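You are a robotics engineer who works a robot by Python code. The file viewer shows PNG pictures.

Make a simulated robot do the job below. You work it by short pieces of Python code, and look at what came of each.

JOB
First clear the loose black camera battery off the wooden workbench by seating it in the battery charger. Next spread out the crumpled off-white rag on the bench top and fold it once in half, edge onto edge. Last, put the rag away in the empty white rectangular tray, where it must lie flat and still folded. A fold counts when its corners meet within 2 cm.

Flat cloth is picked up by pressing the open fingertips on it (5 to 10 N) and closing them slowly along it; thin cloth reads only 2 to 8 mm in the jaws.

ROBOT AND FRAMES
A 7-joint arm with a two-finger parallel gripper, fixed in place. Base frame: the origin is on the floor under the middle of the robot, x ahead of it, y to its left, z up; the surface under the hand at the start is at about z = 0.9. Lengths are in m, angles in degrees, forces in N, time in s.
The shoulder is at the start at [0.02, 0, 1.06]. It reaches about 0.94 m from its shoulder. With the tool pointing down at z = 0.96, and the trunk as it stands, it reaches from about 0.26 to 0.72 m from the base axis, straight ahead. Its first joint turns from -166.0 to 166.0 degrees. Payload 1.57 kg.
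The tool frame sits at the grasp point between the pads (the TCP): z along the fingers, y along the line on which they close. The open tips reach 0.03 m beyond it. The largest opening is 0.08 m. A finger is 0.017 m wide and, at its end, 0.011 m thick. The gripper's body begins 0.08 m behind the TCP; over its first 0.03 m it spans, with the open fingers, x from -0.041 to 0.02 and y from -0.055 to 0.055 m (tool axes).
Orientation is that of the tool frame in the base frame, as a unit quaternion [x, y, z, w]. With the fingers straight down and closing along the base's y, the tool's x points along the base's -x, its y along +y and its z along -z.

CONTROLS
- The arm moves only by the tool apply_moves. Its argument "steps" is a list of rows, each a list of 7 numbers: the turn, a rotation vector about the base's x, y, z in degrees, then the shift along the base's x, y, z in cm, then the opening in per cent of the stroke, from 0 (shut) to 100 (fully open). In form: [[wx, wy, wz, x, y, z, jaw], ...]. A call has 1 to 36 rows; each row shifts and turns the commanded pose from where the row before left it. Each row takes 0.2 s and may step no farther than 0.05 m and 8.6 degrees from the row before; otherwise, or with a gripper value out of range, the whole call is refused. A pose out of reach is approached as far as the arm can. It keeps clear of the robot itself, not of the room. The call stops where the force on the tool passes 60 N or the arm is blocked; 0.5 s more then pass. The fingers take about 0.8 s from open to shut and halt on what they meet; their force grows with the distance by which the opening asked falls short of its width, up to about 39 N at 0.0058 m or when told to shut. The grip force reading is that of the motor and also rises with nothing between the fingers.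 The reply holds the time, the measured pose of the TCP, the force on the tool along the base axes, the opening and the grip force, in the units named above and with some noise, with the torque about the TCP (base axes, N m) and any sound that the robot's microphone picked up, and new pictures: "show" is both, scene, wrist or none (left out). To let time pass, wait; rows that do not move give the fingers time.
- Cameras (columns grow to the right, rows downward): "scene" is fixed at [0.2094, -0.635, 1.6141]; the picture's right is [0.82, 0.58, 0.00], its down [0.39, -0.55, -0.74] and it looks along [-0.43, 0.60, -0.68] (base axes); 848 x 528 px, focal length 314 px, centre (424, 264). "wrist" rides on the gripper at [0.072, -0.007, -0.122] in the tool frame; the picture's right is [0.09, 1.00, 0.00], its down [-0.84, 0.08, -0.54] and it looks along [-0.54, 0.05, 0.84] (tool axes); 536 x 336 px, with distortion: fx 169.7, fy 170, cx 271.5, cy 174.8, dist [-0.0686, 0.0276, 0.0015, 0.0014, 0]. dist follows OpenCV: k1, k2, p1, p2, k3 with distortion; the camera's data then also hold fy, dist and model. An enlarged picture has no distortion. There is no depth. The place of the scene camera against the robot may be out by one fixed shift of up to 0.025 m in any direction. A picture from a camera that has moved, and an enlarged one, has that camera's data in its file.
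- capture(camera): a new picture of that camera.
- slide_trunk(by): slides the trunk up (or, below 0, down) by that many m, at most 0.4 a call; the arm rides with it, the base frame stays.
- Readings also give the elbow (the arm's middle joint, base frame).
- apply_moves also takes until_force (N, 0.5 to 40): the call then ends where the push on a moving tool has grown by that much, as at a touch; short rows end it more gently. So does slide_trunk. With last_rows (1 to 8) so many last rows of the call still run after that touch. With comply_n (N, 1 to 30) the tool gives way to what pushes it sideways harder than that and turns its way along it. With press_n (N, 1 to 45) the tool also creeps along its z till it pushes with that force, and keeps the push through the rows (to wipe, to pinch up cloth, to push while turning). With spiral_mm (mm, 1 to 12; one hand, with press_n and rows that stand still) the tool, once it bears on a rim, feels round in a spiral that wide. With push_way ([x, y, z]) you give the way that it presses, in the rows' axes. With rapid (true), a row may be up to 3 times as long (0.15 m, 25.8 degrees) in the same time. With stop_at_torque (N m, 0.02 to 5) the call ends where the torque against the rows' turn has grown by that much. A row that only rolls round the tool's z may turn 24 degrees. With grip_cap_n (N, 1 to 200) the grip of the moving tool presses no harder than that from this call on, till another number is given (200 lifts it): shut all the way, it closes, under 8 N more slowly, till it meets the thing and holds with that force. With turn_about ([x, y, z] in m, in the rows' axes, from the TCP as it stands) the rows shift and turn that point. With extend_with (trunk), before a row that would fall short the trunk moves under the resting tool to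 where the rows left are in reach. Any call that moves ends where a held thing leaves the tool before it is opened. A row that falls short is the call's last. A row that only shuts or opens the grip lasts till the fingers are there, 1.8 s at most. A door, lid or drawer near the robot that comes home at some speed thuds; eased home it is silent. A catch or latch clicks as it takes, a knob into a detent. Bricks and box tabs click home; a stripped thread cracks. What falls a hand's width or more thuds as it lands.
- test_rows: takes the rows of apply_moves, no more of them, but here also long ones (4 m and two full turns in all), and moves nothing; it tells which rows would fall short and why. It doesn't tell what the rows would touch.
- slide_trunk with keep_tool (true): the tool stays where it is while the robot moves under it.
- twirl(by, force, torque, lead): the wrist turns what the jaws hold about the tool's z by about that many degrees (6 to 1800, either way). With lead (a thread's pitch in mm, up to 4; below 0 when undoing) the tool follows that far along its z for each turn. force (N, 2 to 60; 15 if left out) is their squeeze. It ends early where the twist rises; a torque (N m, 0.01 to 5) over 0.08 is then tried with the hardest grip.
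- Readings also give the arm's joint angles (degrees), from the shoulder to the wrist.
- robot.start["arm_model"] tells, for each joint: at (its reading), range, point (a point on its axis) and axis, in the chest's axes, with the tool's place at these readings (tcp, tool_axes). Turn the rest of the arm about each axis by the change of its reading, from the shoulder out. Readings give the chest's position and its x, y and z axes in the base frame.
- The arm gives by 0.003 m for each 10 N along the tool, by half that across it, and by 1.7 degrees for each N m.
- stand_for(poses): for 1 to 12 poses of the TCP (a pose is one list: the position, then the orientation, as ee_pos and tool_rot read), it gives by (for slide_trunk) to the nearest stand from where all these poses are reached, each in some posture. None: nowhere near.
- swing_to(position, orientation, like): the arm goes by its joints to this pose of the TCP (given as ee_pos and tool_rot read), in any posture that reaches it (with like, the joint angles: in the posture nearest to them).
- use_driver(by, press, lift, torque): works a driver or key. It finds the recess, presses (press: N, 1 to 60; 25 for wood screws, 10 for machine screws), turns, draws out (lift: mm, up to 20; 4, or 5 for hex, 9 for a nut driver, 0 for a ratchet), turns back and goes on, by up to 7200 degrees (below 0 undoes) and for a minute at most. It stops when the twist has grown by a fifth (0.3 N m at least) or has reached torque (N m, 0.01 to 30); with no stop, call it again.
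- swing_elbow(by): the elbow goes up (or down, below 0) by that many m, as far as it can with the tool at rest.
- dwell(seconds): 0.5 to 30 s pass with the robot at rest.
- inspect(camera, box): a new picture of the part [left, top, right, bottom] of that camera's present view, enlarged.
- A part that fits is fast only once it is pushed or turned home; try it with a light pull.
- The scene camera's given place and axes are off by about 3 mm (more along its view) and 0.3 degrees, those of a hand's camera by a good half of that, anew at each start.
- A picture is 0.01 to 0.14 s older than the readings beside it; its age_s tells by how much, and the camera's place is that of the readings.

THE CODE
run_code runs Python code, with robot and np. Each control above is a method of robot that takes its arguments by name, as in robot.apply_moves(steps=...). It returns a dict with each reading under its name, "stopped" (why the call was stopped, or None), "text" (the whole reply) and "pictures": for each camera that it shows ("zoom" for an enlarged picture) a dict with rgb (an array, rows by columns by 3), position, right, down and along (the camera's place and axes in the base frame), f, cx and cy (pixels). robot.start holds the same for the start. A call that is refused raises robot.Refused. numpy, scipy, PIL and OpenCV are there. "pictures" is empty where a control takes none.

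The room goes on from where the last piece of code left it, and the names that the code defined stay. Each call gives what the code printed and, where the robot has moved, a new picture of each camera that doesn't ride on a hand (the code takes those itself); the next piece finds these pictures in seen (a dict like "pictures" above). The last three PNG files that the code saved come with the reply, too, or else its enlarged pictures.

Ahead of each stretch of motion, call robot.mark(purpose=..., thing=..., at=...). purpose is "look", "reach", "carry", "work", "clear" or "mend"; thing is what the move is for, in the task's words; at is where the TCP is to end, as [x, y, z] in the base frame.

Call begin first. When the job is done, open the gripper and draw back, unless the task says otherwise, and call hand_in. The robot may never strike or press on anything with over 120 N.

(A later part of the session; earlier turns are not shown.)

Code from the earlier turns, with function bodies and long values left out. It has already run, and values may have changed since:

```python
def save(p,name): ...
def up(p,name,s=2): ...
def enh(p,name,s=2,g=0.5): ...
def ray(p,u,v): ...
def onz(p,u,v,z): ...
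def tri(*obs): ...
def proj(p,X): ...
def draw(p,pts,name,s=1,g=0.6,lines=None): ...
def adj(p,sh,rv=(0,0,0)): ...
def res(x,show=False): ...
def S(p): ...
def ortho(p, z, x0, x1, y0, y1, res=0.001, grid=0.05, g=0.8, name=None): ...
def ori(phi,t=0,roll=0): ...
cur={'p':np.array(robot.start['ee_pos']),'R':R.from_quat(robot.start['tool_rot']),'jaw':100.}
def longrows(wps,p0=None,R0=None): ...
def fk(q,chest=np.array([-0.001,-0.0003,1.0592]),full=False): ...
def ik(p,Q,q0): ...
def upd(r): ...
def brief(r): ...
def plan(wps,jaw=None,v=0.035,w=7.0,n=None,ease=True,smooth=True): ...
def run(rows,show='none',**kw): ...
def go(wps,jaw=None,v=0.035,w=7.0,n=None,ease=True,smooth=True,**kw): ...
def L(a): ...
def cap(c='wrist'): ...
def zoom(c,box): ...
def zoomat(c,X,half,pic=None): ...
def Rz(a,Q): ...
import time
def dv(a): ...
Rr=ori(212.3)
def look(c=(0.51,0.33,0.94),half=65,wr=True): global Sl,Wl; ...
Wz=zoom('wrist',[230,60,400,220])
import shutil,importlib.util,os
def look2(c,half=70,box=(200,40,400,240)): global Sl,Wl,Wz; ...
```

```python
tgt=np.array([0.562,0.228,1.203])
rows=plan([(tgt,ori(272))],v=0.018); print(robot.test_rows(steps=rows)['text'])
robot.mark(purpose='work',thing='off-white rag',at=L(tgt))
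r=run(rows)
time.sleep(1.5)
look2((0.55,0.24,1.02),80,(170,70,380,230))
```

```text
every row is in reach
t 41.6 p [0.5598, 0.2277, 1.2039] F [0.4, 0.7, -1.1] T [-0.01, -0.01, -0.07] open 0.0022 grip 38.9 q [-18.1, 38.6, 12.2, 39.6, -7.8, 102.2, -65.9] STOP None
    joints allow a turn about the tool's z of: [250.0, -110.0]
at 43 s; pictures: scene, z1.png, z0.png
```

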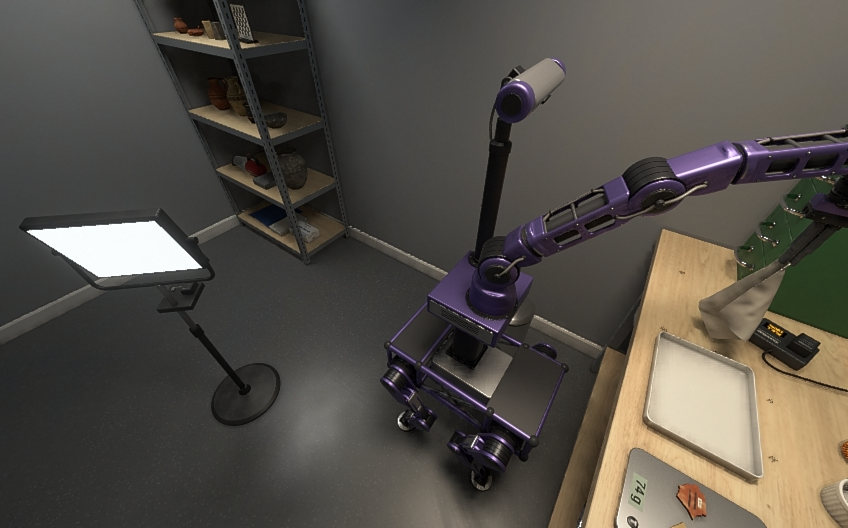

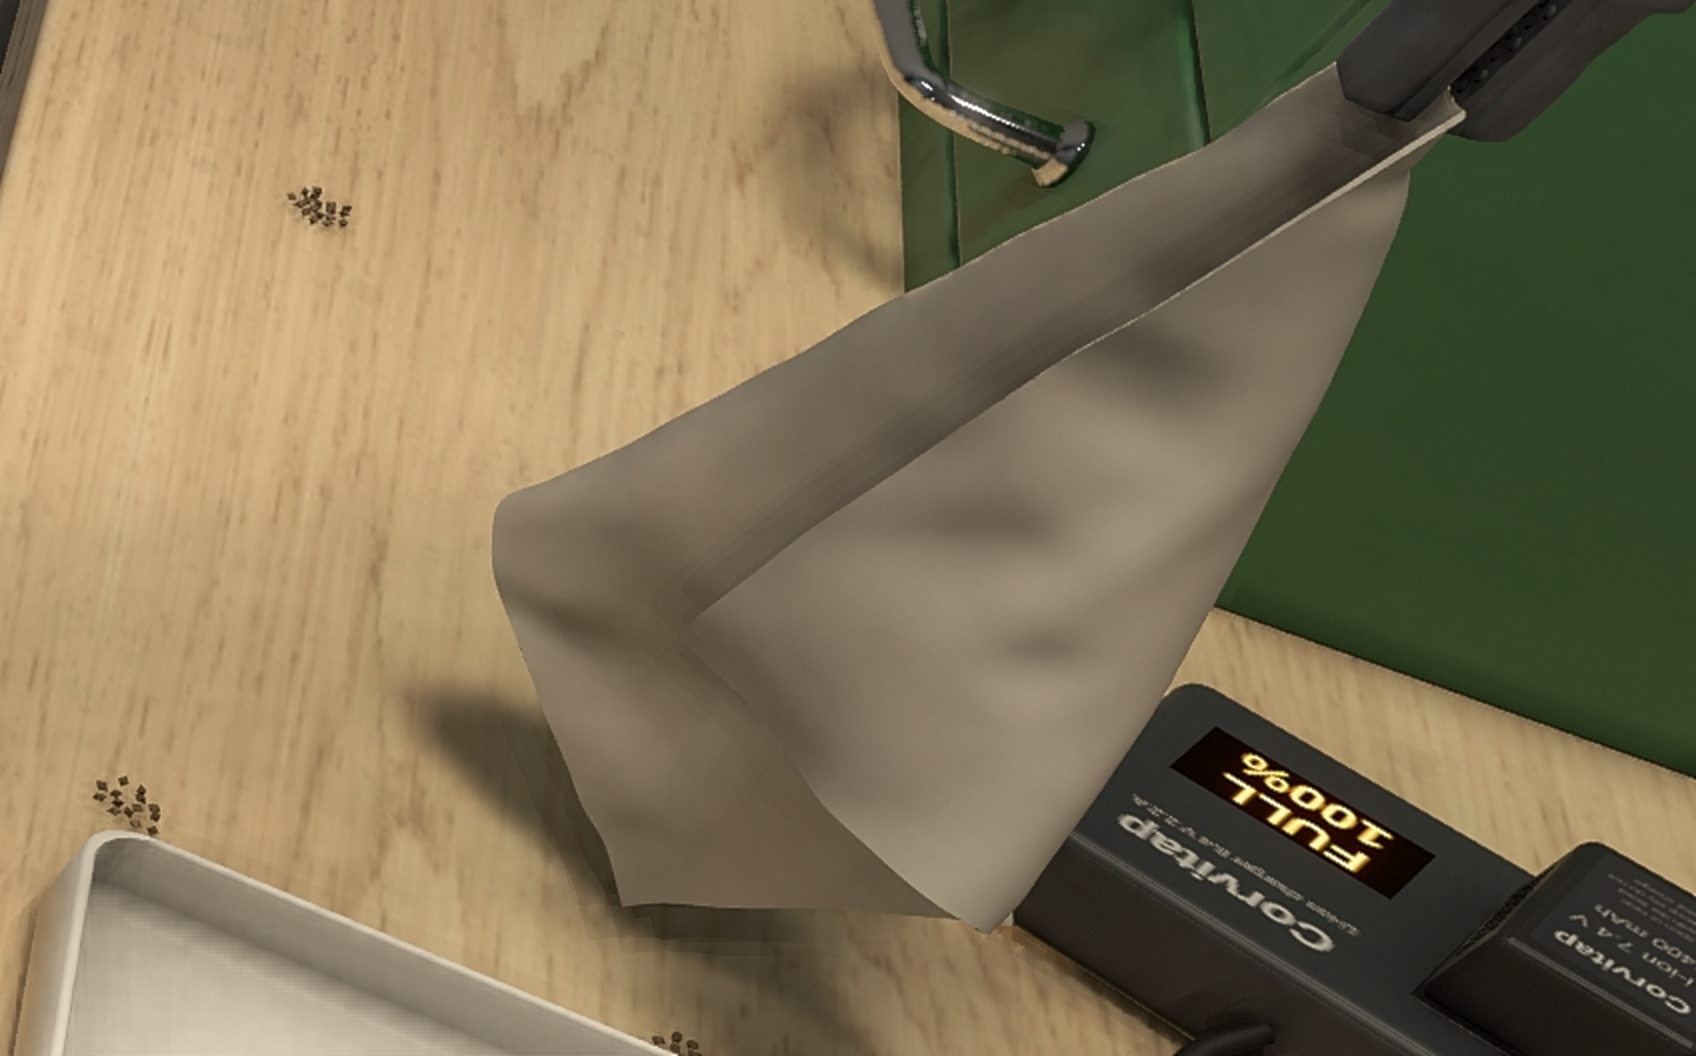

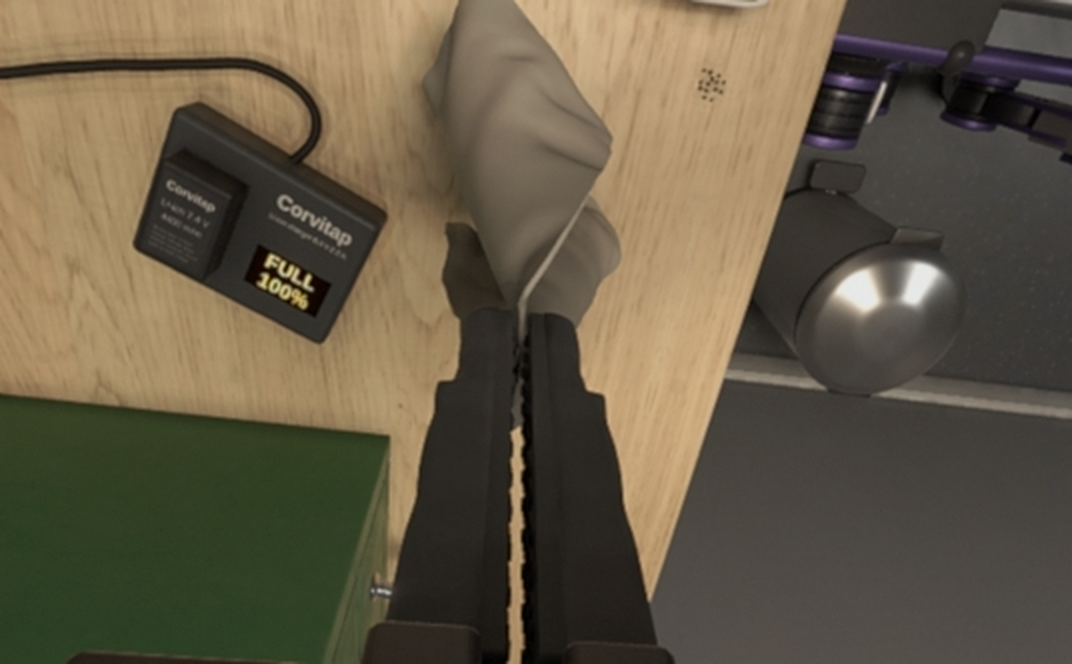

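```python
Sl=zoomat('scene',(0.55,0.24,1.02),80); Wz=zoom('wrist',(170,20,380,200)); enh(Wz,'z0.png',2,0.7); enh(Sl,'z1.png',1,0.8)
```

```text
at 47 s; pictures: z0.png, z1.png
```

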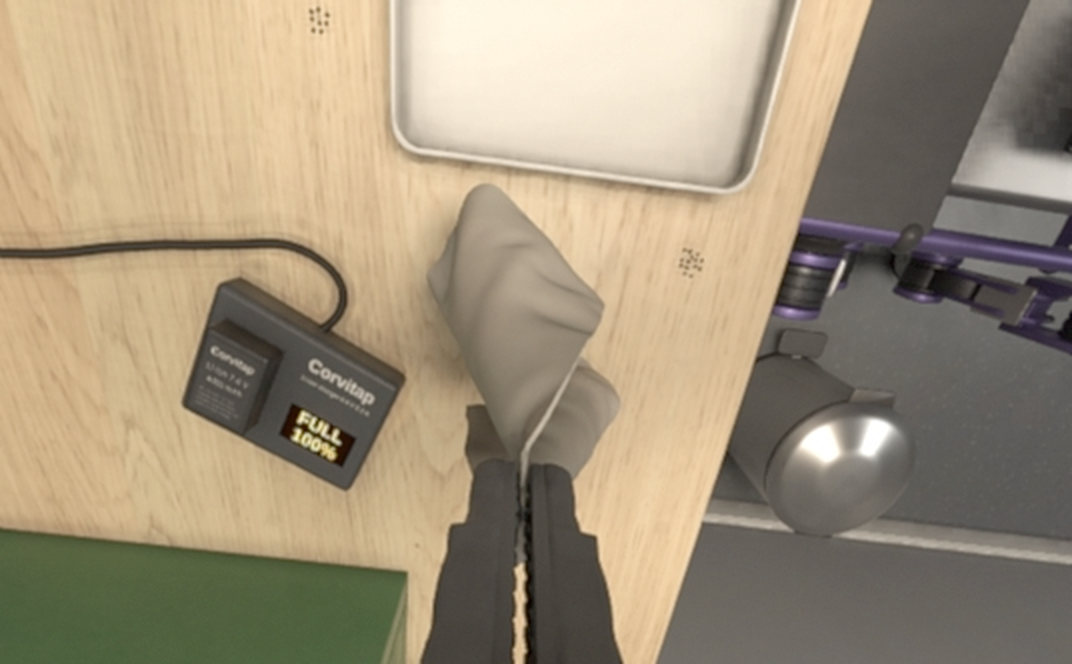

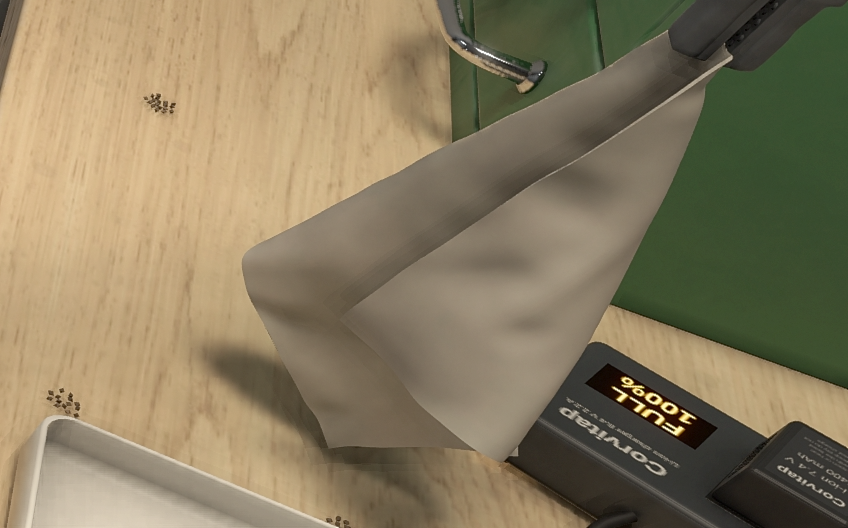

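```python
tipP=cur['p']-[0,0,0.03]
for k,a,b in [('C2',(605,306),(343,317)),('fold2a',(483,185),(500,461)),('fold2b',(432,280),(518,455)),('fold3',(620,402),(244,260))]:
    X,e=tri((Wz,a[0]/2,a[1]/2),(Sl,b[0],b[1])); d=X-tipP; print(k,X,e[0],'dir',np.degrees(np.arctan2(d[1],d[0])).round(),'r',np.hypot(*d[:2]).round(3),'len',np.linalg.norm(d).round(3))
for zz in (0.9,0.91,0.92): print('C4',onz(Sl,329,447,zz))
for zz in (0.97,0.99): print('C3',onz(Wz,468/2,406/2,zz))
for uv in [(392,140),(405,152),(728,194),(748,180)]: print('tray',onz(Wz,uv[0]/2,uv[1]/2,0.925))
```

```text
C2 [0.5246 0.1973 1.0069] [-0.0001  0.      0.    ] dir -139.0 r 0.047 len 0.173
fold2a [0.5892 0.1551 0.995 ] [ 0.0001 -0.      0.    ] dir -68.0 r 0.078 len 0.195
fold2b [0.6145 0.202  0.9645] [-0.0001  0.0001 -0.    ] dir -25.0 r 0.06 len 0.218
fold3 [0.4994 0.2527 0.9757] [-0.0018  0.001   0.0006] dir 158.0 r 0.065 len 0.209
C4 [0.5737 0.2326 0.9   ]
C4 [0.5688 0.2207 0.91  ]
C4 [0.5638 0.2088 0.92  ]
C3 [0.5897 0.2668 0.97  ]
C3 [0.5886 0.2604 0.99  ]
tray [0.644  0.1412 0.925 ]
tray [0.6369 0.1457 0.925 ]
tray [0.4558 0.1424 0.925 ]
tray [0.4468 0.1346 0.925 ]
at 47 s; pictures: none, as the robot has not moved
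```

```python
h0=np.array([0.582,0.212,1.202])
rows=plan([((cur['p']+h0)/2,ori(219)),(h0,ori(166))],w=6.5)
print(len(rows),robot.test_rows(steps=rows)['text'])
robot.mark(purpose='work',thing='off-white rag',at=L(h0+0.065*dv(133)-[0,0,0.06]))
r=run(rows)
r=go([(h0+0.016*dv(133)-[0,0,0.008],ori(166)),(h0+0.06*dv(133)-[0,0,0.05],ori(170))],v=0.014)
look2((0.55,0.25,0.99),75,(160,60,400,230))
```

```text
21 every row is in reach
t 51.5 p [0.5824, 0.2125, 1.2008] F [-0.1, -0.1, -0.1] T [0.0, 0.02, 0.03] open 0.0021 grip 39.6 q [-21.9, 43.4, -3.6, 31.0, 2.5, 105.6, 33.8] STOP None
    joints allow a turn about the tool's z of: [140.0, -210.0]
t 53.4 p [0.5411, 0.256, 1.1522] F [0.5, -0.2, 0.0] T [-0.01, 0.03, 0.03] open 0.0021 grip 39.4 q [-27.4, 33.6, -2.5, 56.1, 1.5, 90.0, 35.5] STOP None
    joints allow a turn about the tool's z of: [150.0, -220.0]
at 54 s; pictures: scene, z1.png, z0.png
```

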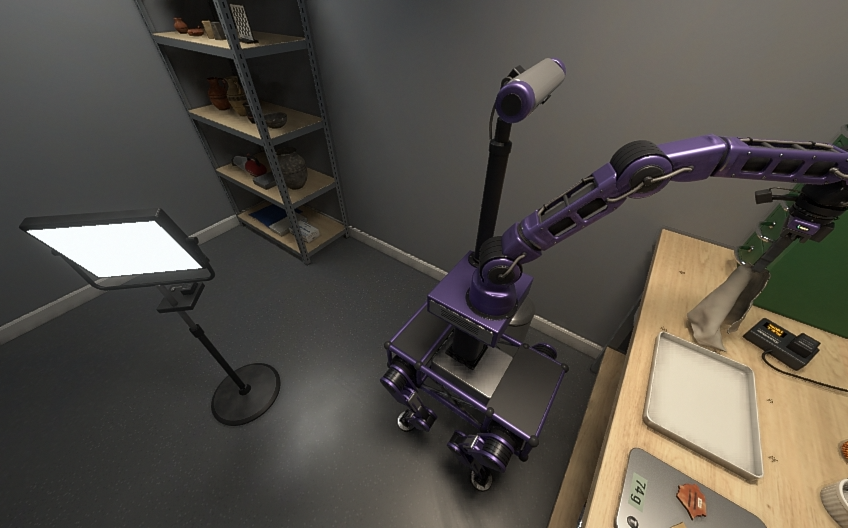

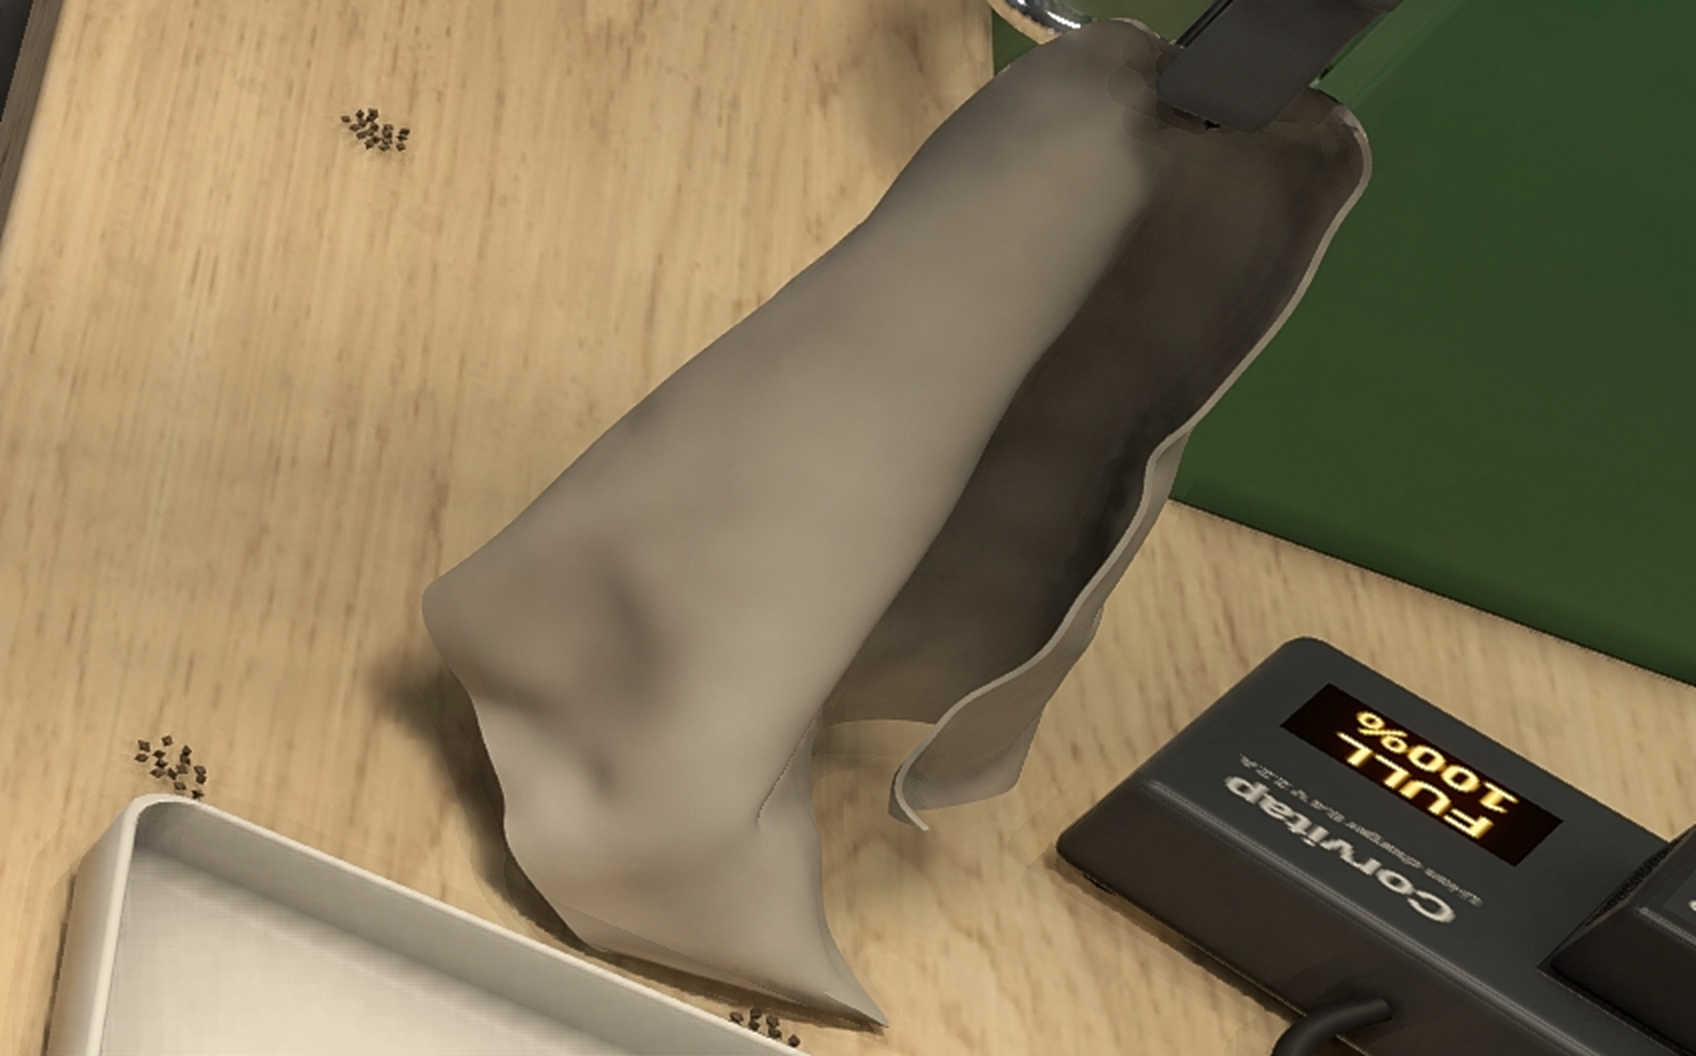

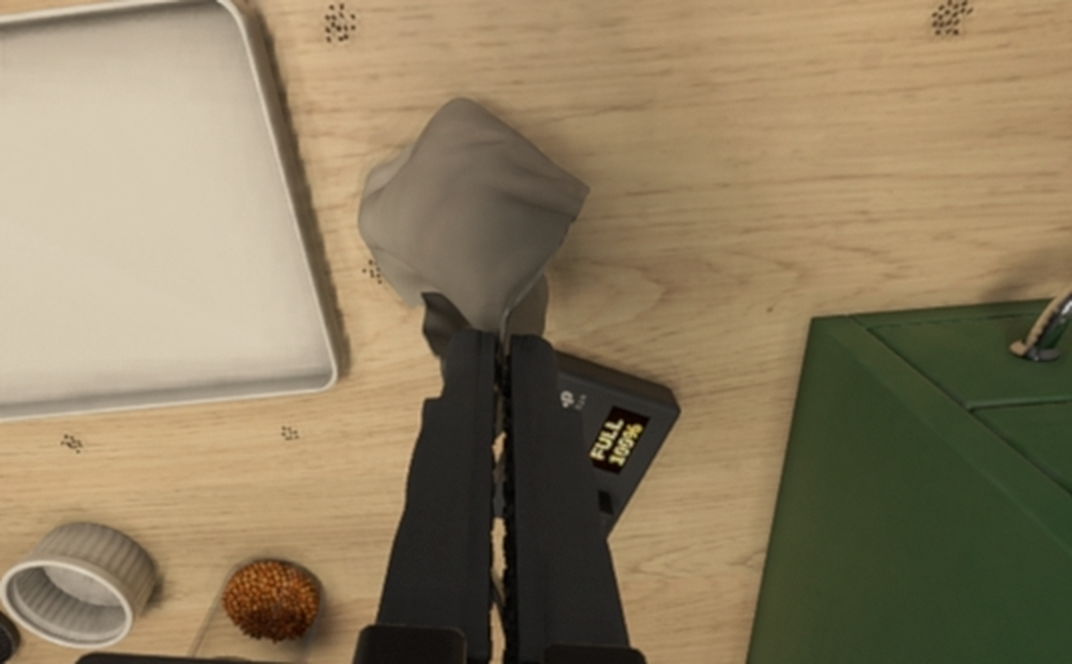

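```python
p0=cur['p'].copy()
robot.mark(purpose='work',thing='off-white rag',at=L(p0+0.018*dv(133)-[0,0,0.018]))
r=go([(p0+0.009*dv(133)-[0,0,0.01],ori(216)),(p0+0.018*dv(133)-[0,0,0.018],ori(262))],w=7)
look2((0.54,0.26,0.98),75,(160,20,400,210))
```

```text
t 57.4 p [0.5286, 0.2689, 1.1333] F [0.7, -0.6, -0.7] T [0.02, 0.0, -0.06] open 0.0021 grip 39.0 q [-19.6, 33.2, 14.7, 60.9, -8.1, 86.9, -49.6] STOP None
    joints allow a turn about the tool's z of: [240.0, -130.0]
at 58 s; pictures: scene, z1.png, z0.png
```

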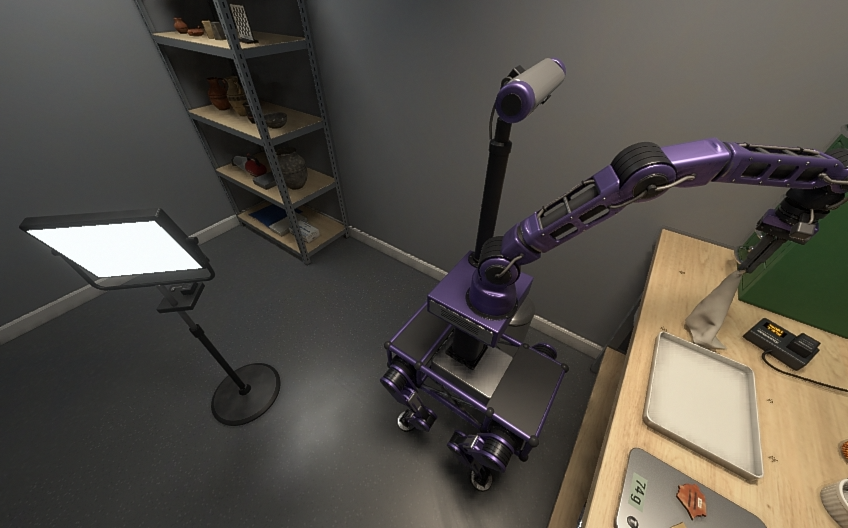

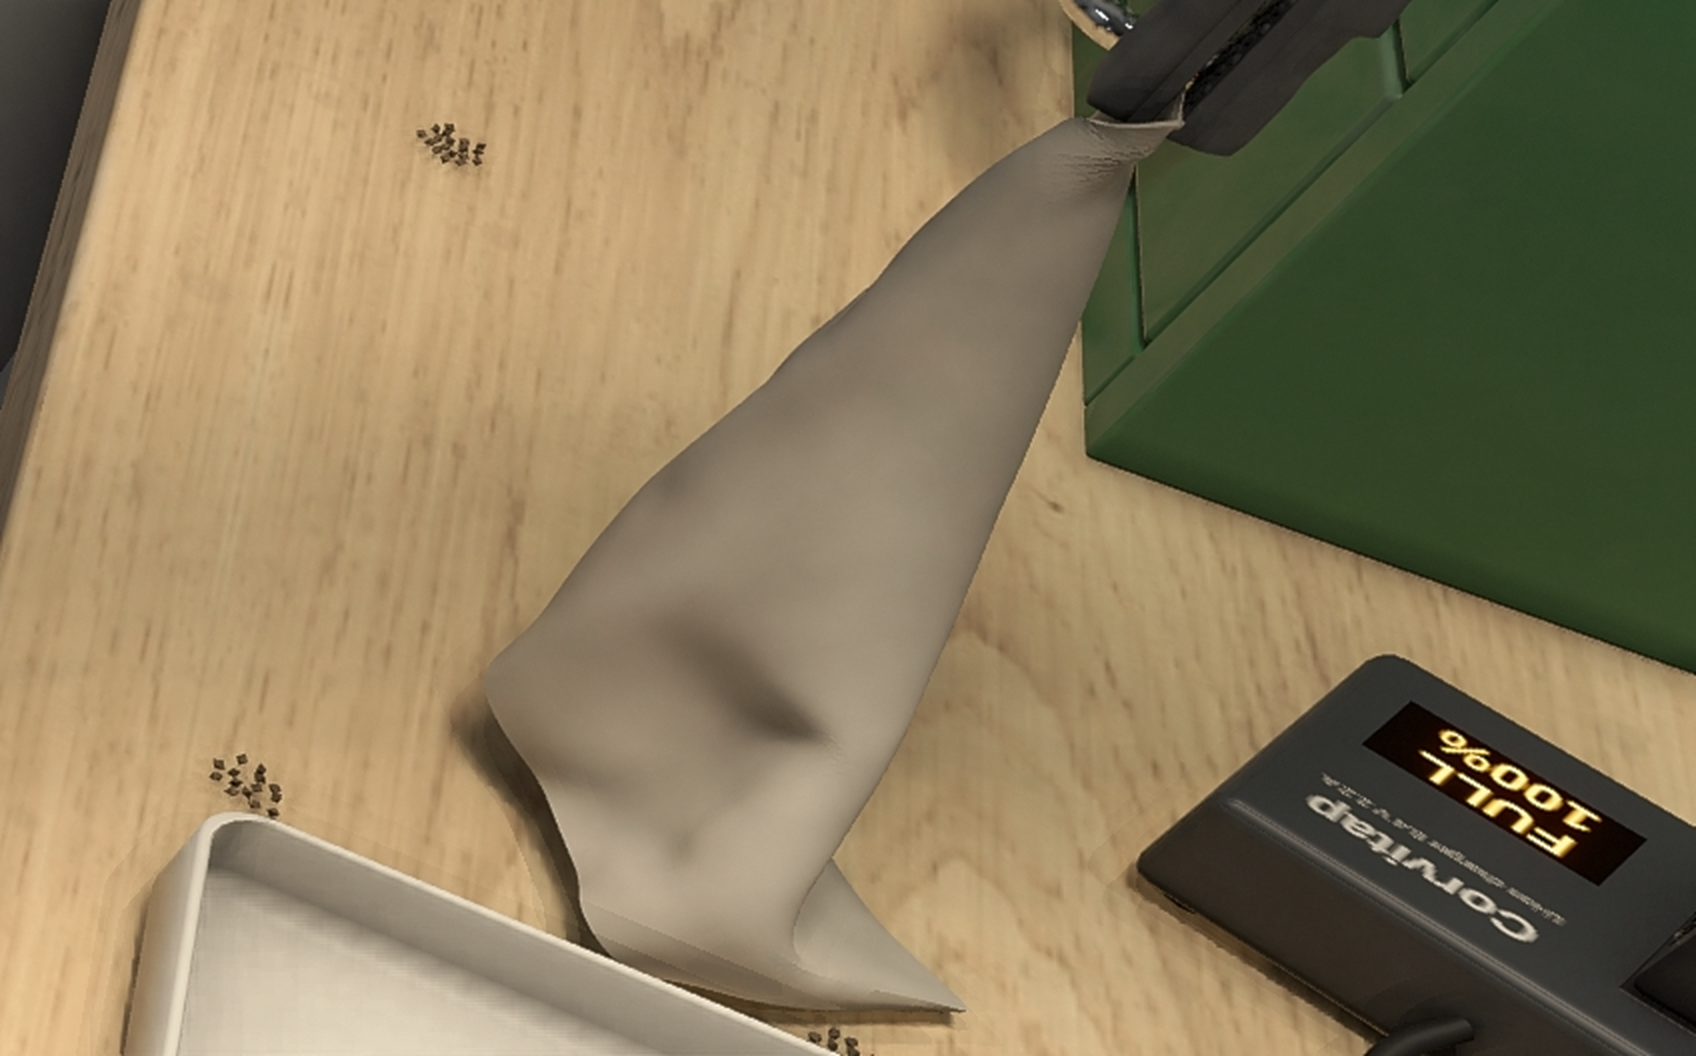

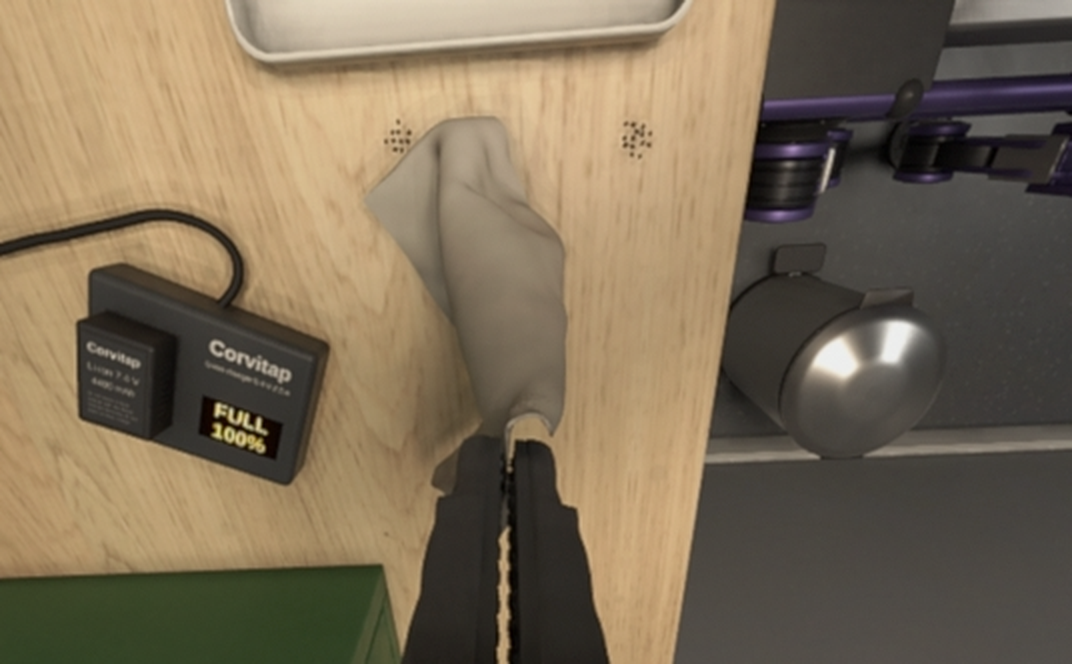

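```python
src=r'''
import numpy as np, scipy.sparse as sp, copy
from scipy.spatial import cKDTree
from scipy.spatial.transform import Rotation as R
from PIL import Image, ImageDraw
def cross(a,b): return np.stack([a[:,1]*b[:,2]-a[:,2]*b[:,1],a[:,2]*b[:,0]-a[:,0]*b[:,2],a[:,0]*b[:,1]-a[:,1]*b[:,0]],1)
def dot(a,b): return np.einsum('ij,ij->i',a,b)
class Cloth:
    def __init__(s,N=15,L=0.205,c=0.017,mu=0.6,muc=0.5,k=400.,ks=120.,th=0.0035,tray=False):
        s.N=N;s.L=L;s.h=h=L/(N-1);s.mu=mu;s.muc=muc;s.th=th;s.dt=4e-4;s.tray=tray
        I=np.arange(N*N).reshape(N,N);s.I=I
        s.uv=np.stack(np.meshgrid(np.arange(N)*h,np.arange(N)*h,indexing='ij'),-1).reshape(-1,2)
        w=np.ones(N);w[[0,-1]]=0.6;s.m=(np.outer(w,w).ravel()*h*h)[:,None]
        E=[(I[:-1],I[1:],k),(I[:,:-1],I[:,1:],k),(I[:-1,:-1],I[1:,1:],ks/2),(I[1:,:-1],I[:-1,1:],ks/2)]
        s.a=np.concatenate([e[0].ravel() for e in E]);s.b=np.concatenate([e[1].ravel() for e in E]);s.k=np.concatenate([np.full(e[0].size,e[2]) for e in E])*0.8
        s.l=np.linalg.norm(s.uv[s.a]-s.uv[s.b],axis=1);n=len(s.a)
        s.D=sp.csr_matrix((np.r_[np.ones(n),-np.ones(n)],(np.r_[np.arange(n),np.arange(n)],np.r_[s.b,s.a])),shape=(n,N*N));s.DT=s.D.T.tocsr()
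        d1=sp.diags([-1.,1.],[0,1],shape=(N-1,N));d2=sp.diags([1.,-2.,1.],[0,1,2],shape=(N-2,N));W=sp.diags(np.sqrt(w))
        A=sp.kron(d2,W);B=sp.kron(W,d2);C=sp.kron(d1,d1)
        s.K0=((A.T@A+B.T@B+2*C.T@C)*9.81/h**2).tocsr();s.K=s.K0*c**3
        T=[]
        for i in range(N-1):
            for j in range(N-1):
                if (i+j)%2==0: T+=[(I[i,j],I[i+1,j],I[i+1,j+1]),(I[i,j],I[i+1,j+1],I[i,j+1])]
                else: T+=[(I[i,j],I[i+1,j],I[i,j+1]),(I[i+1,j],I[i+1,j+1],I[i,j+1])]
        s.T=np.array(T);cu=s.uv[s.T].mean(1)
        s.far=np.linalg.norm(s.uv[:,None]-cu[None],axis=2)>1.3*h
        s.x=np.c_[s.uv,np.zeros(N*N)];s.v=np.zeros((N*N,3));s.pin=None;s.sg=np.zeros((N*N,len(T)),np.int8);s.ext=0;s.damp=2.0
        s.cor=[I[0,0],I[-1,0],I[0,-1],I[-1,-1]]
    def setc(s,c): s.K=s.K0*c**3
    def contacts(s):
        x=s.x;P=x[s.T];cen=P.mean(1)
        r=cKDTree(x).sparse_distance_matrix(cKDTree(cen),0.95*s.h,output_type='ndarray');i=r['i'];t=r['j'];ok=s.far[i,t];i=i[ok];t=t[ok]
        old=s.sg[i,t].copy();s.sg[:]=0;s.C=None
        if len(i)==0:return
        e1=P[t,1]-P[t,0];e2=P[t,2]-P[t,0];q=x[i]-P[t,0];n=cross(e1,e2);a2=dot(n,n)+1e-16
        u=dot(cross(q,e2),n)/a2;v=dot(cross(e1,q),n)/a2;n/=np.sqrt(a2)[:,None];d=dot(q,n)
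        mn=np.minimum(np.minimum(u,v),1-u-v);ins=mn>-0.08
        sg=np.where((old!=0)&(mn>-0.3)&(np.abs(d)<s.th*1.2),old,np.sign(d)).astype(np.int8);s.sg[i,t]=sg
        act=ins&(d*sg<s.th+0.002)
        if not act.any():return
        i=i[act];t=t[act];u=u[act];v=v[act];s.n=n[act]*sg[act,None];M=len(i)
        s.C=sp.csr_matrix((np.c_[np.ones(M),-(1-u-v),-u,-v].ravel(),np.c_[i,s.T[t]].ravel(),np.arange(M+1)*4),shape=(M,s.N**2));s.CT=s.C.T.tocsr()
        s.cw=1/np.bincount(i)[i]
    def step(s,T,pose=None):
        dt=s.dt;n=max(1,int(round(T/dt)));m=s.m;h2=s.h**2
        for it in range(n):
            if it%12==0:s.contacts()
            x=s.x;v=s.v;xv=x+v*1.2e-4
            d=s.D@xv;ln=np.sqrt(dot(d,d))
            f=-(s.DT@(d*(s.k*(1-s.l/ln))[:,None]))-s.K@(x+0.006*v)+s.ext
            if s.C is not None:
                g=dot(s.C@x,s.n);rv=s.C@v;vn=dot(rv,s.n);pen=np.clip(s.th-g,0,0.005)
                fn=np.maximum(0,pen*30-vn*0.04*(pen>0))*s.cw;vt=rv-vn[:,None]*s.n;sv=np.sqrt(dot(vt,vt))+1e-9
                ft=np.minimum(s.muc*fn/sv,0.25*h2/dt*s.cw)
                f+=s.CT@(fn[:,None]*s.n-ft[:,None]*vt)
            v=v*(1-s.damp*dt)+f*(dt/m);v[:,2]-=9.81*dt
            z=x[:,2];on=(x[:,0]>0.397)&(z>-0.006);dvn=np.where(on,np.maximum(0,-np.maximum(z,-2e-5)/dt-v[:,2]),0);v[:,2]+=dvn
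            st=np.hypot(v[:,0],v[:,1])+1e-12;v[:,:2]*=np.maximum(0,1-s.mu*dvn/st)[:,None]
            if (x[:,0]<0.405).any():
                e=(x[:,0]>0.385)&(z<0.0)&(z>-0.05)&~on
                if e.any():
                    q=np.c_[x[e,0]-0.397,np.zeros(e.sum()),np.maximum(z[e]+0.012,0)];r=np.sqrt(dot(q,q))+1e-9;nn=q/r[:,None];nn[:,0]=-np.abs(nn[:,0]);ve=v[e]
                    dn=np.maximum(0,np.minimum(0.012-r,2e-5)/dt-dot(ve,nn));ve+=nn*dn[:,None];vt=ve-nn*dot(ve,nn)[:,None];ve-=vt*np.minimum(1,s.mu*dn/(np.sqrt(dot(vt,vt))+1e-12))[:,None];v[e]=ve
            if s.pin is not None:
                if pose is not None and it%12==0:
                    tg=pose(min(1,(it+12)/n));s.pv=(tg-x[s.pin])/(min(12,n-it)*dt)
                v[s.pin]=s.pv if pose is not None else 0
            s.v=v;s.x=x+v*dt
    def grab(s,idx,p,Q,loc=None):
        s.pin=np.array(idx);s.p=np.array(p,float);s.Q=Q;s.loc=Q.inv().apply(s.x[s.pin]-s.p) if loc is None else loc
    def move(s,p,Q=None,T=1.,ease=True):
        Q=Q if Q is not None else s.Q;p=np.array(p,float);rv=(Q*s.Q.inv()).as_rotvec();p0=s.p;Q0=s.Q
        def pose(u):
            if ease:u=u*u*(3-2*u)
            return p0+(p-p0)*u+(R.from_rotvec(rv*u)*Q0).apply(s.loc)
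        s.step(T,pose);s.p=p;s.Q=Q
    def copy(s):
        o=copy.copy(s);o.x=s.x.copy();o.v=s.v.copy();o.sg=s.sg.copy();return o
    def area(s):
        im=Image.new('L',(400,400));d=ImageDraw.Draw(im);q=(s.x[:,:2]-s.x[:,:2].mean(0))*1000+200
        for t in s.T:d.polygon([tuple(a) for a in q[t]],fill=1)
        return np.array(im).sum()/(s.L*1000)**2
def render(s,view='top',size=330,txt=''):
    im=Image.new('RGB',(size,size),(215,185,135));d=ImageDraw.Draw(im)
    if view=='top':
        sc=size/0.44;pr=lambda X:np.c_[(0.55-X[:,1])*sc,(0.72-X[:,0])*sc,-X[:,2]];al=np.array([0,0,-1.])
    else:
        al=np.array(view,float);al/=np.linalg.norm(al);rt=np.cross(al,[0,0,1]);rt/=np.linalg.norm(rt);dn=np.cross(al,rt);sc=size/0.42;c0=np.array([0.52,0.3,0.07])
        pr=lambda X:np.c_[(X-c0)@rt*sc+size/2,(X-c0)@dn*sc+size/2,X@al]
    for Ls in ([(0.397,0),(0.397,0.7)],[(0.9,0.435),(0.628,0.435),(0.628,0.7)],[(0.445,0),(0.445,0.145),(0.65,0.145),(0.65,0)],[(0.74,0.23),(0.634,0.277),(0.67,0.357),(0.78,0.31)]):
        q=pr(np.c_[np.array(Ls),np.zeros(len(Ls))]);d.line([tuple(a[:2]) for a in q],fill=(60,60,60))
    q=pr(s.x);P=s.x[s.T];n=cross(P[:,1]-P[:,0],P[:,2]-P[:,0]);n/=np.linalg.norm(n,axis=1)[:,None]+1e-12
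    for t in np.argsort(-q[s.T][:,:,2].mean(1)):
        f=n[t]@al;b=0.55+0.45*abs(n[t]@np.array([0.3,0.3,0.9]));col=(240,240,235) if f<0 else (150,190,255)
        d.polygon([tuple(a[:2]) for a in q[s.T[t]]],fill=tuple(int(min(255,c*b)) for c in col))
    I=s.I;bd=np.r_[I[0,:],I[:,-1],I[-1,::-1],I[::-1,0]];d.line([tuple(a[:2]) for a in q[bd]],fill=(120,0,0))
    for k,i in enumerate(s.cor):d.text(tuple(q[i,:2]),'1234'[k],fill=(255,0,0))
    d.text((3,3),txt,fill=(0,0,0));return im
def sheet(ims,name,cols=5):
    w,h=ims[0].size;S=Image.new('RGB',(w*min(cols,len(ims)),h*((len(ims)+cols-1)//cols)))
    for i,m in enumerate(ims):S.paste(m,(i%cols*w,i//cols*h))
    S.save(name)
'''
open('mycloth.py','w').write(src); exec(src.replace('def cross','def cross'),MC:={})
Cloth,render,sheet=MC['Cloth'],MC['render'],MC['sheet']
SV=(0.33,0.9,-0.68)
def hang(c,**kw):
    s=Cloth(c=c,**kw); Q=ori(272); p=np.array([0.56,0.228,0.285])
    u,v=s.uv.T; loc=np.c_[(u-v)/np.sqrt(2),np.zeros(len(u)),(u+v)/np.sqrt(2)-0.024]
    s.x=p+Q.apply(loc); I=s.I; s.grab([I[0,0],I[1,0],I[0,1],I[1,1]],p,Q)
    s.ext=s.m*Q.apply([0,1,0])[None]*(loc[:,:1]/0.145)**3*8; s.damp=6; s.step(0.5); s.ext=0; s.step(1.5); s.damp=2
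    return s
t0=time.time(); ims=[]; H={}
for c in (0.012,0.016,0.021):
    s=hang(c); H[c]=s; ims+=[render(s,SV,txt=str(c)),render(s)]
    d=s.x[s.cor]-s.p; print(c,np.degrees(np.arctan2(d[:,1],d[:,0])).round(),np.hypot(d[:,0],d[:,1]).round(3),d[:,2].round(3),np.hypot(*(s.x-s.p)[:,:2].T).max())
sheet(ims,'z0.png',4); print(time.time()-t0)
```

```text
0.012 [   0. -147.   33.  -20.] [0.    0.055 0.055 0.   ] [ 0.024 -0.164 -0.164 -0.268] 0.0693007452491264
0.016 [   0. -136.   44.   10.] [0.    0.075 0.075 0.   ] [ 0.024 -0.16  -0.16  -0.268] 0.07507738639513645
0.021 [   0. -118.   62.   -6.] [0.    0.108 0.108 0.   ] [ 0.024 -0.147 -0.147 -0.269] 0.10836239844176994
6.889094591140747
at 58 s; pictures: z0.png
```

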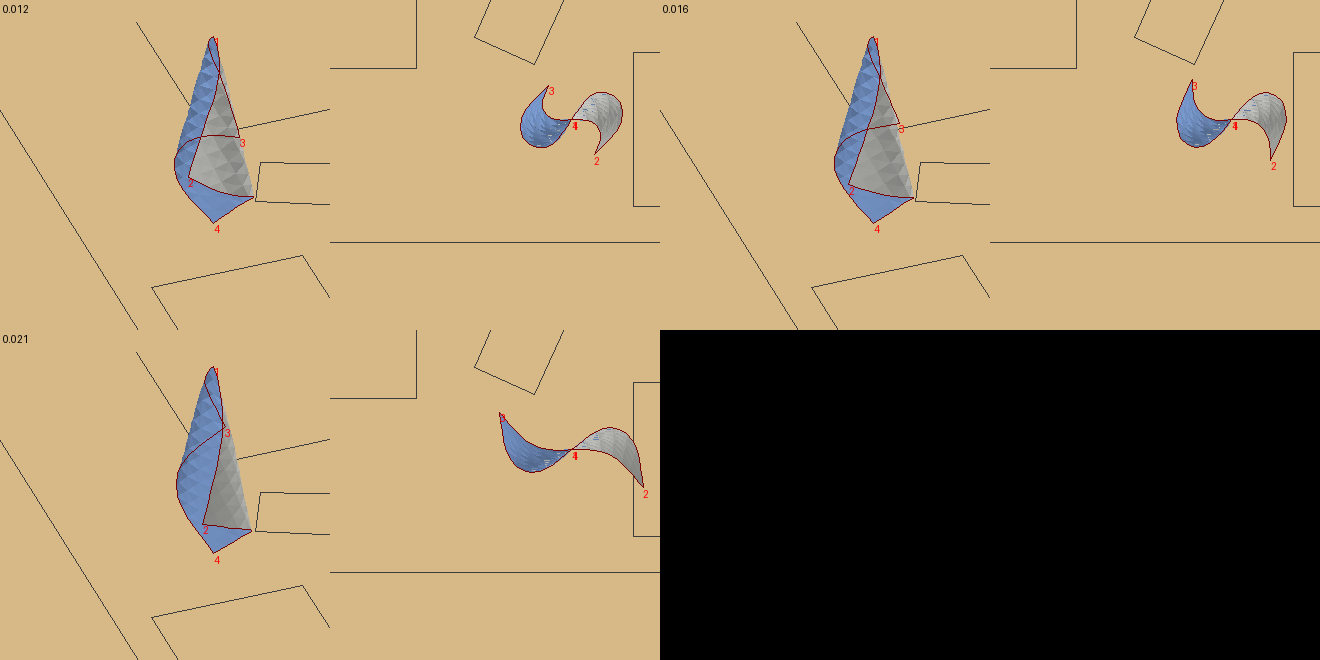

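```python
def replay(c,mu,muc=0.5):
    s=hang(c,mu=mu,muc=muc)
    s.move([0.571,0.22,0.275],ori(219),1.0); s.move([0.5824,0.2125,0.271],ori(166),1.0); s.step(0.3)
    s.move([0.571,0.224,0.263],ori(166),0.4,False); s.move([0.541,0.256,0.222],ori(170),0.9,False); s.step(0.3); a=s.copy()
    s.move([0.5286,0.2689,0.203],ori(262),2.5); s.step(0.4)
    return a,s
t0=time.time(); ims=[]; ST={}
for c,mu in ((0.012,0.5),(0.012,0.9),(0.010,0.7)):
    a,s=replay(c,mu); ST[c,mu]=s; ims+=[render(a,SV,txt=str((c,mu))),render(a),render(s,SV),render(s)]
    print(s.x[s.cor].round(3))
sheet(ims,'z0.png',4); print(time.time()-t0)
enh(zoom('wrist',(200,130,340,240)),'z1.png',2,0.6)
```

```text
[[0.529 0.269 0.227]
 [0.491 0.285 0.041]
 [0.599 0.297 0.045]
 [0.581 0.238 0.   ]]
[[0.529 0.269 0.227]
 [0.494 0.288 0.042]
 [0.611 0.302 0.049]
 [0.579 0.228 0.   ]]
[[ 0.529  0.269  0.227]
 [ 0.497  0.286  0.041]
 [ 0.597  0.292  0.043]
 [ 0.58   0.233 -0.   ]]
38.562968254089355
at 60 s; pictures: z0.png, z1.png
```

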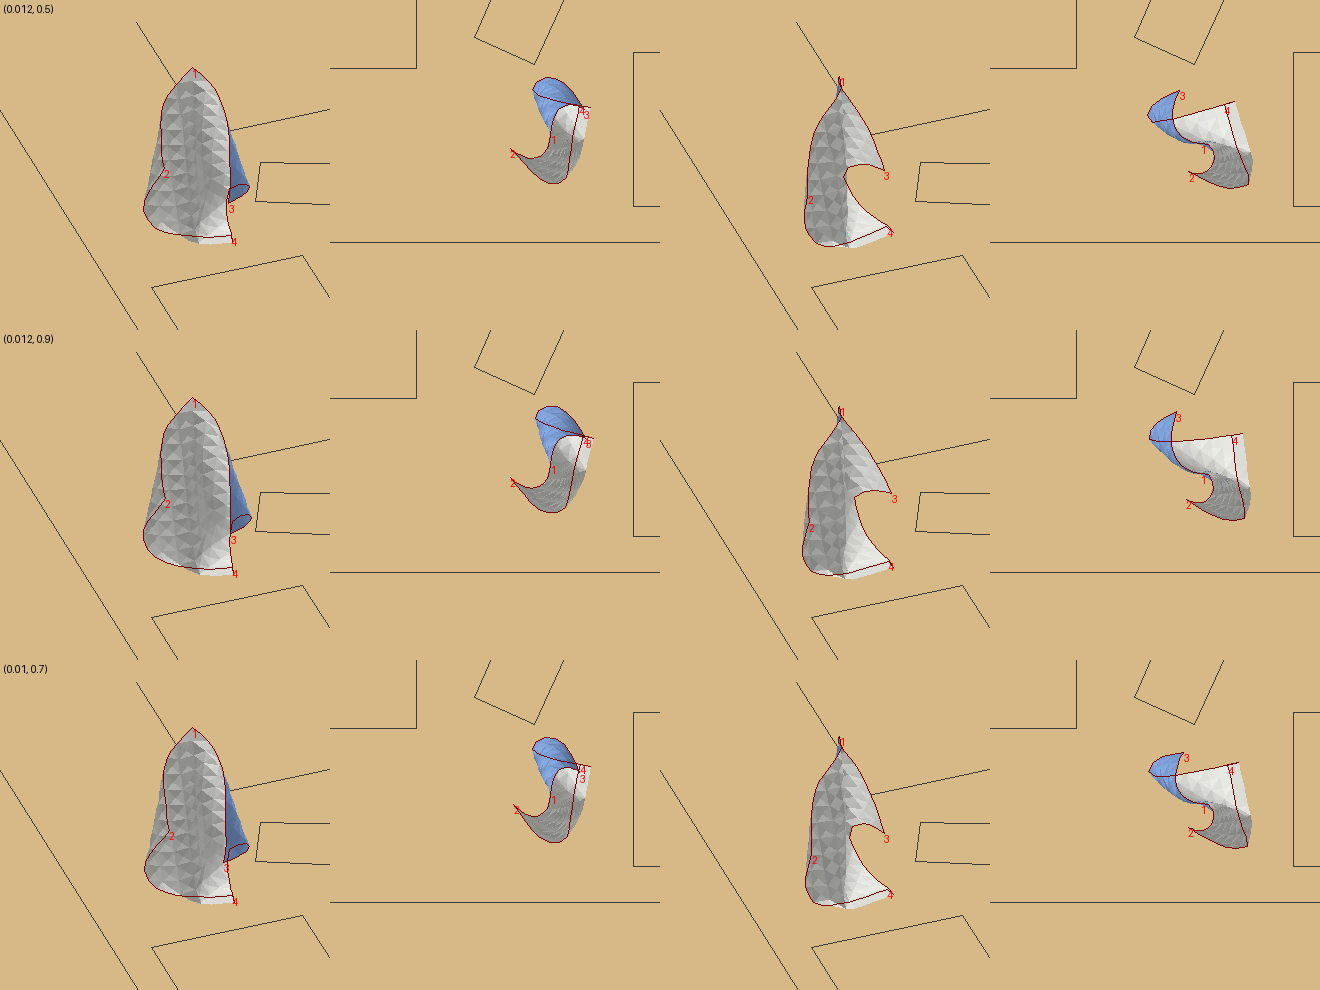

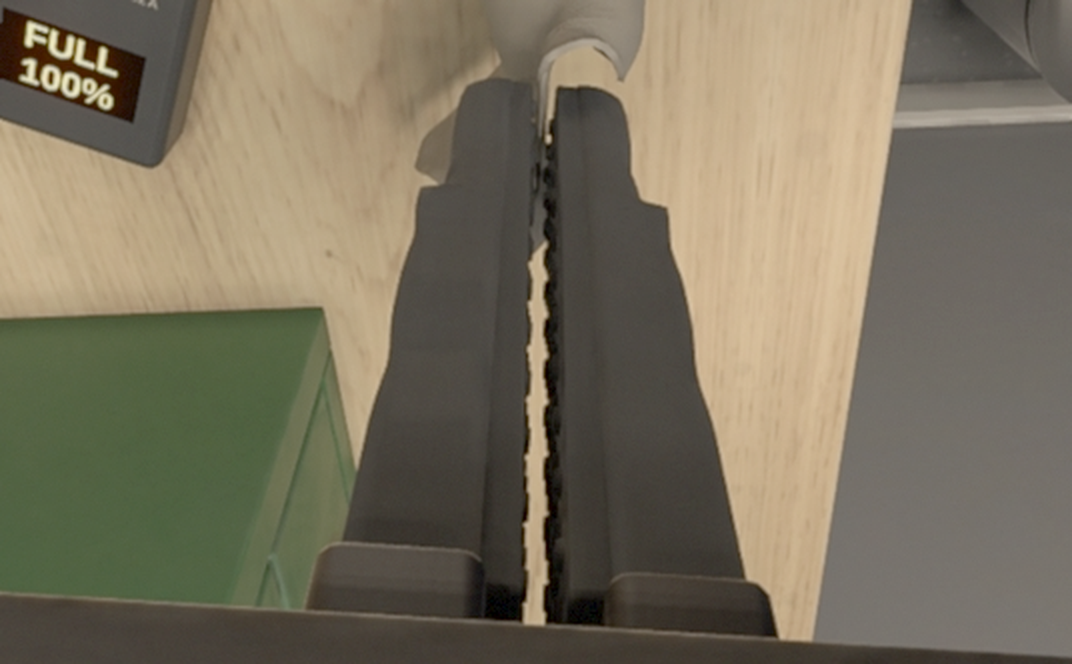

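```python
Wq=zoom('wrist',(200,130,340,240))
tipP=cur['p']-[0,0,0.03]
for k,uv in {'a':(415,166),'a2':(440,182),'gap':(535,248),'C2':(624,80)}.items():
    for zz in (0.93,0.95,0.97,1.0):
        X=onz(Wq,uv[0]/2,uv[1]/2,zz); print(k,X,np.linalg.norm(X-tipP).round(3))
Wz=zoom('wrist',(160,20,400,210)); Sl=zoomat('scene',(0.54,0.26,0.98),75)
for k,a,b in [('C4',(366,201),(965,1010)),('e',(447,120),(720,990)),('f',(565,250),(487,685)),('g',(495,117),(585,910))]:
    print(k,tri((Wz,a[0]/2,a[1]/2),(Sl,b[0]/2,b[1]/2)))
def overlay(p,s,name,sc=2):
    I=s.I;bd=np.r_[I[0,:],I[:,-1],I[-1,::-1],I[::-1,0]]
    draw(p,s.x[s.cor]+[0,0,0.901],name,sc,0.8,[s.x[bd]+[0,0,0.901]])
overlay(Wz,ST[0.012,0.9],'z0.png'); overlay(Sl,ST[0.012,0.9],'z1.png',1)
```

```text
a [0.5805 0.3574 0.93  ] 0.201
a [0.5771 0.3475 0.95  ] 0.179
a [0.5737 0.3375 0.97  ] 0.157
a [0.5687 0.3226 1.    ] 0.123
a2 [0.5721 0.3643 0.93  ] 0.203
a2 [0.5693 0.3539 0.95  ] 0.18
a2 [0.5664 0.3436 0.97  ] 0.157
a2 [0.5622 0.328  1.    ] 0.124
gap [0.5391 0.3941 0.93  ] 0.214
gap [0.5383 0.3819 0.95  ] 0.191
gap [0.5374 0.3697 0.97  ] 0.167
gap [0.5362 0.3513 1.    ] 0.132
C2 [0.505 0.328 0.93 ] 0.185
C2 [0.5063 0.3199 0.95  ] 0.163
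C2 [0.5076 0.3117 0.97  ] 0.142
C2 [0.5095 0.2995 1.    ] 0.109
C4 (array([0.6005, 0.2019, 0.9068]), [array([-0.0006,  0.0002, -0.0001]), array([ 0.0006, -0.0002,  0.0001])])
e (array([0.5529, 0.1703, 0.9108]), [array([-0.0016,  0.0005, -0.0002]), array([ 0.0016, -0.0005,  0.0002])])
f (array([0.4967, 0.2286, 0.9214]), [array([-0.0007,  0.0003,  0.0001]), array([ 0.0007, -0.0003, -0.0001])])
g (array([0.5266, 0.1716, 0.9155]), [array([-0.0043,  0.0015, -0.0002]), array([ 0.0043, -0.0015,  0.0002])])
at 60 s; pictures: z0.png, z1.png
```

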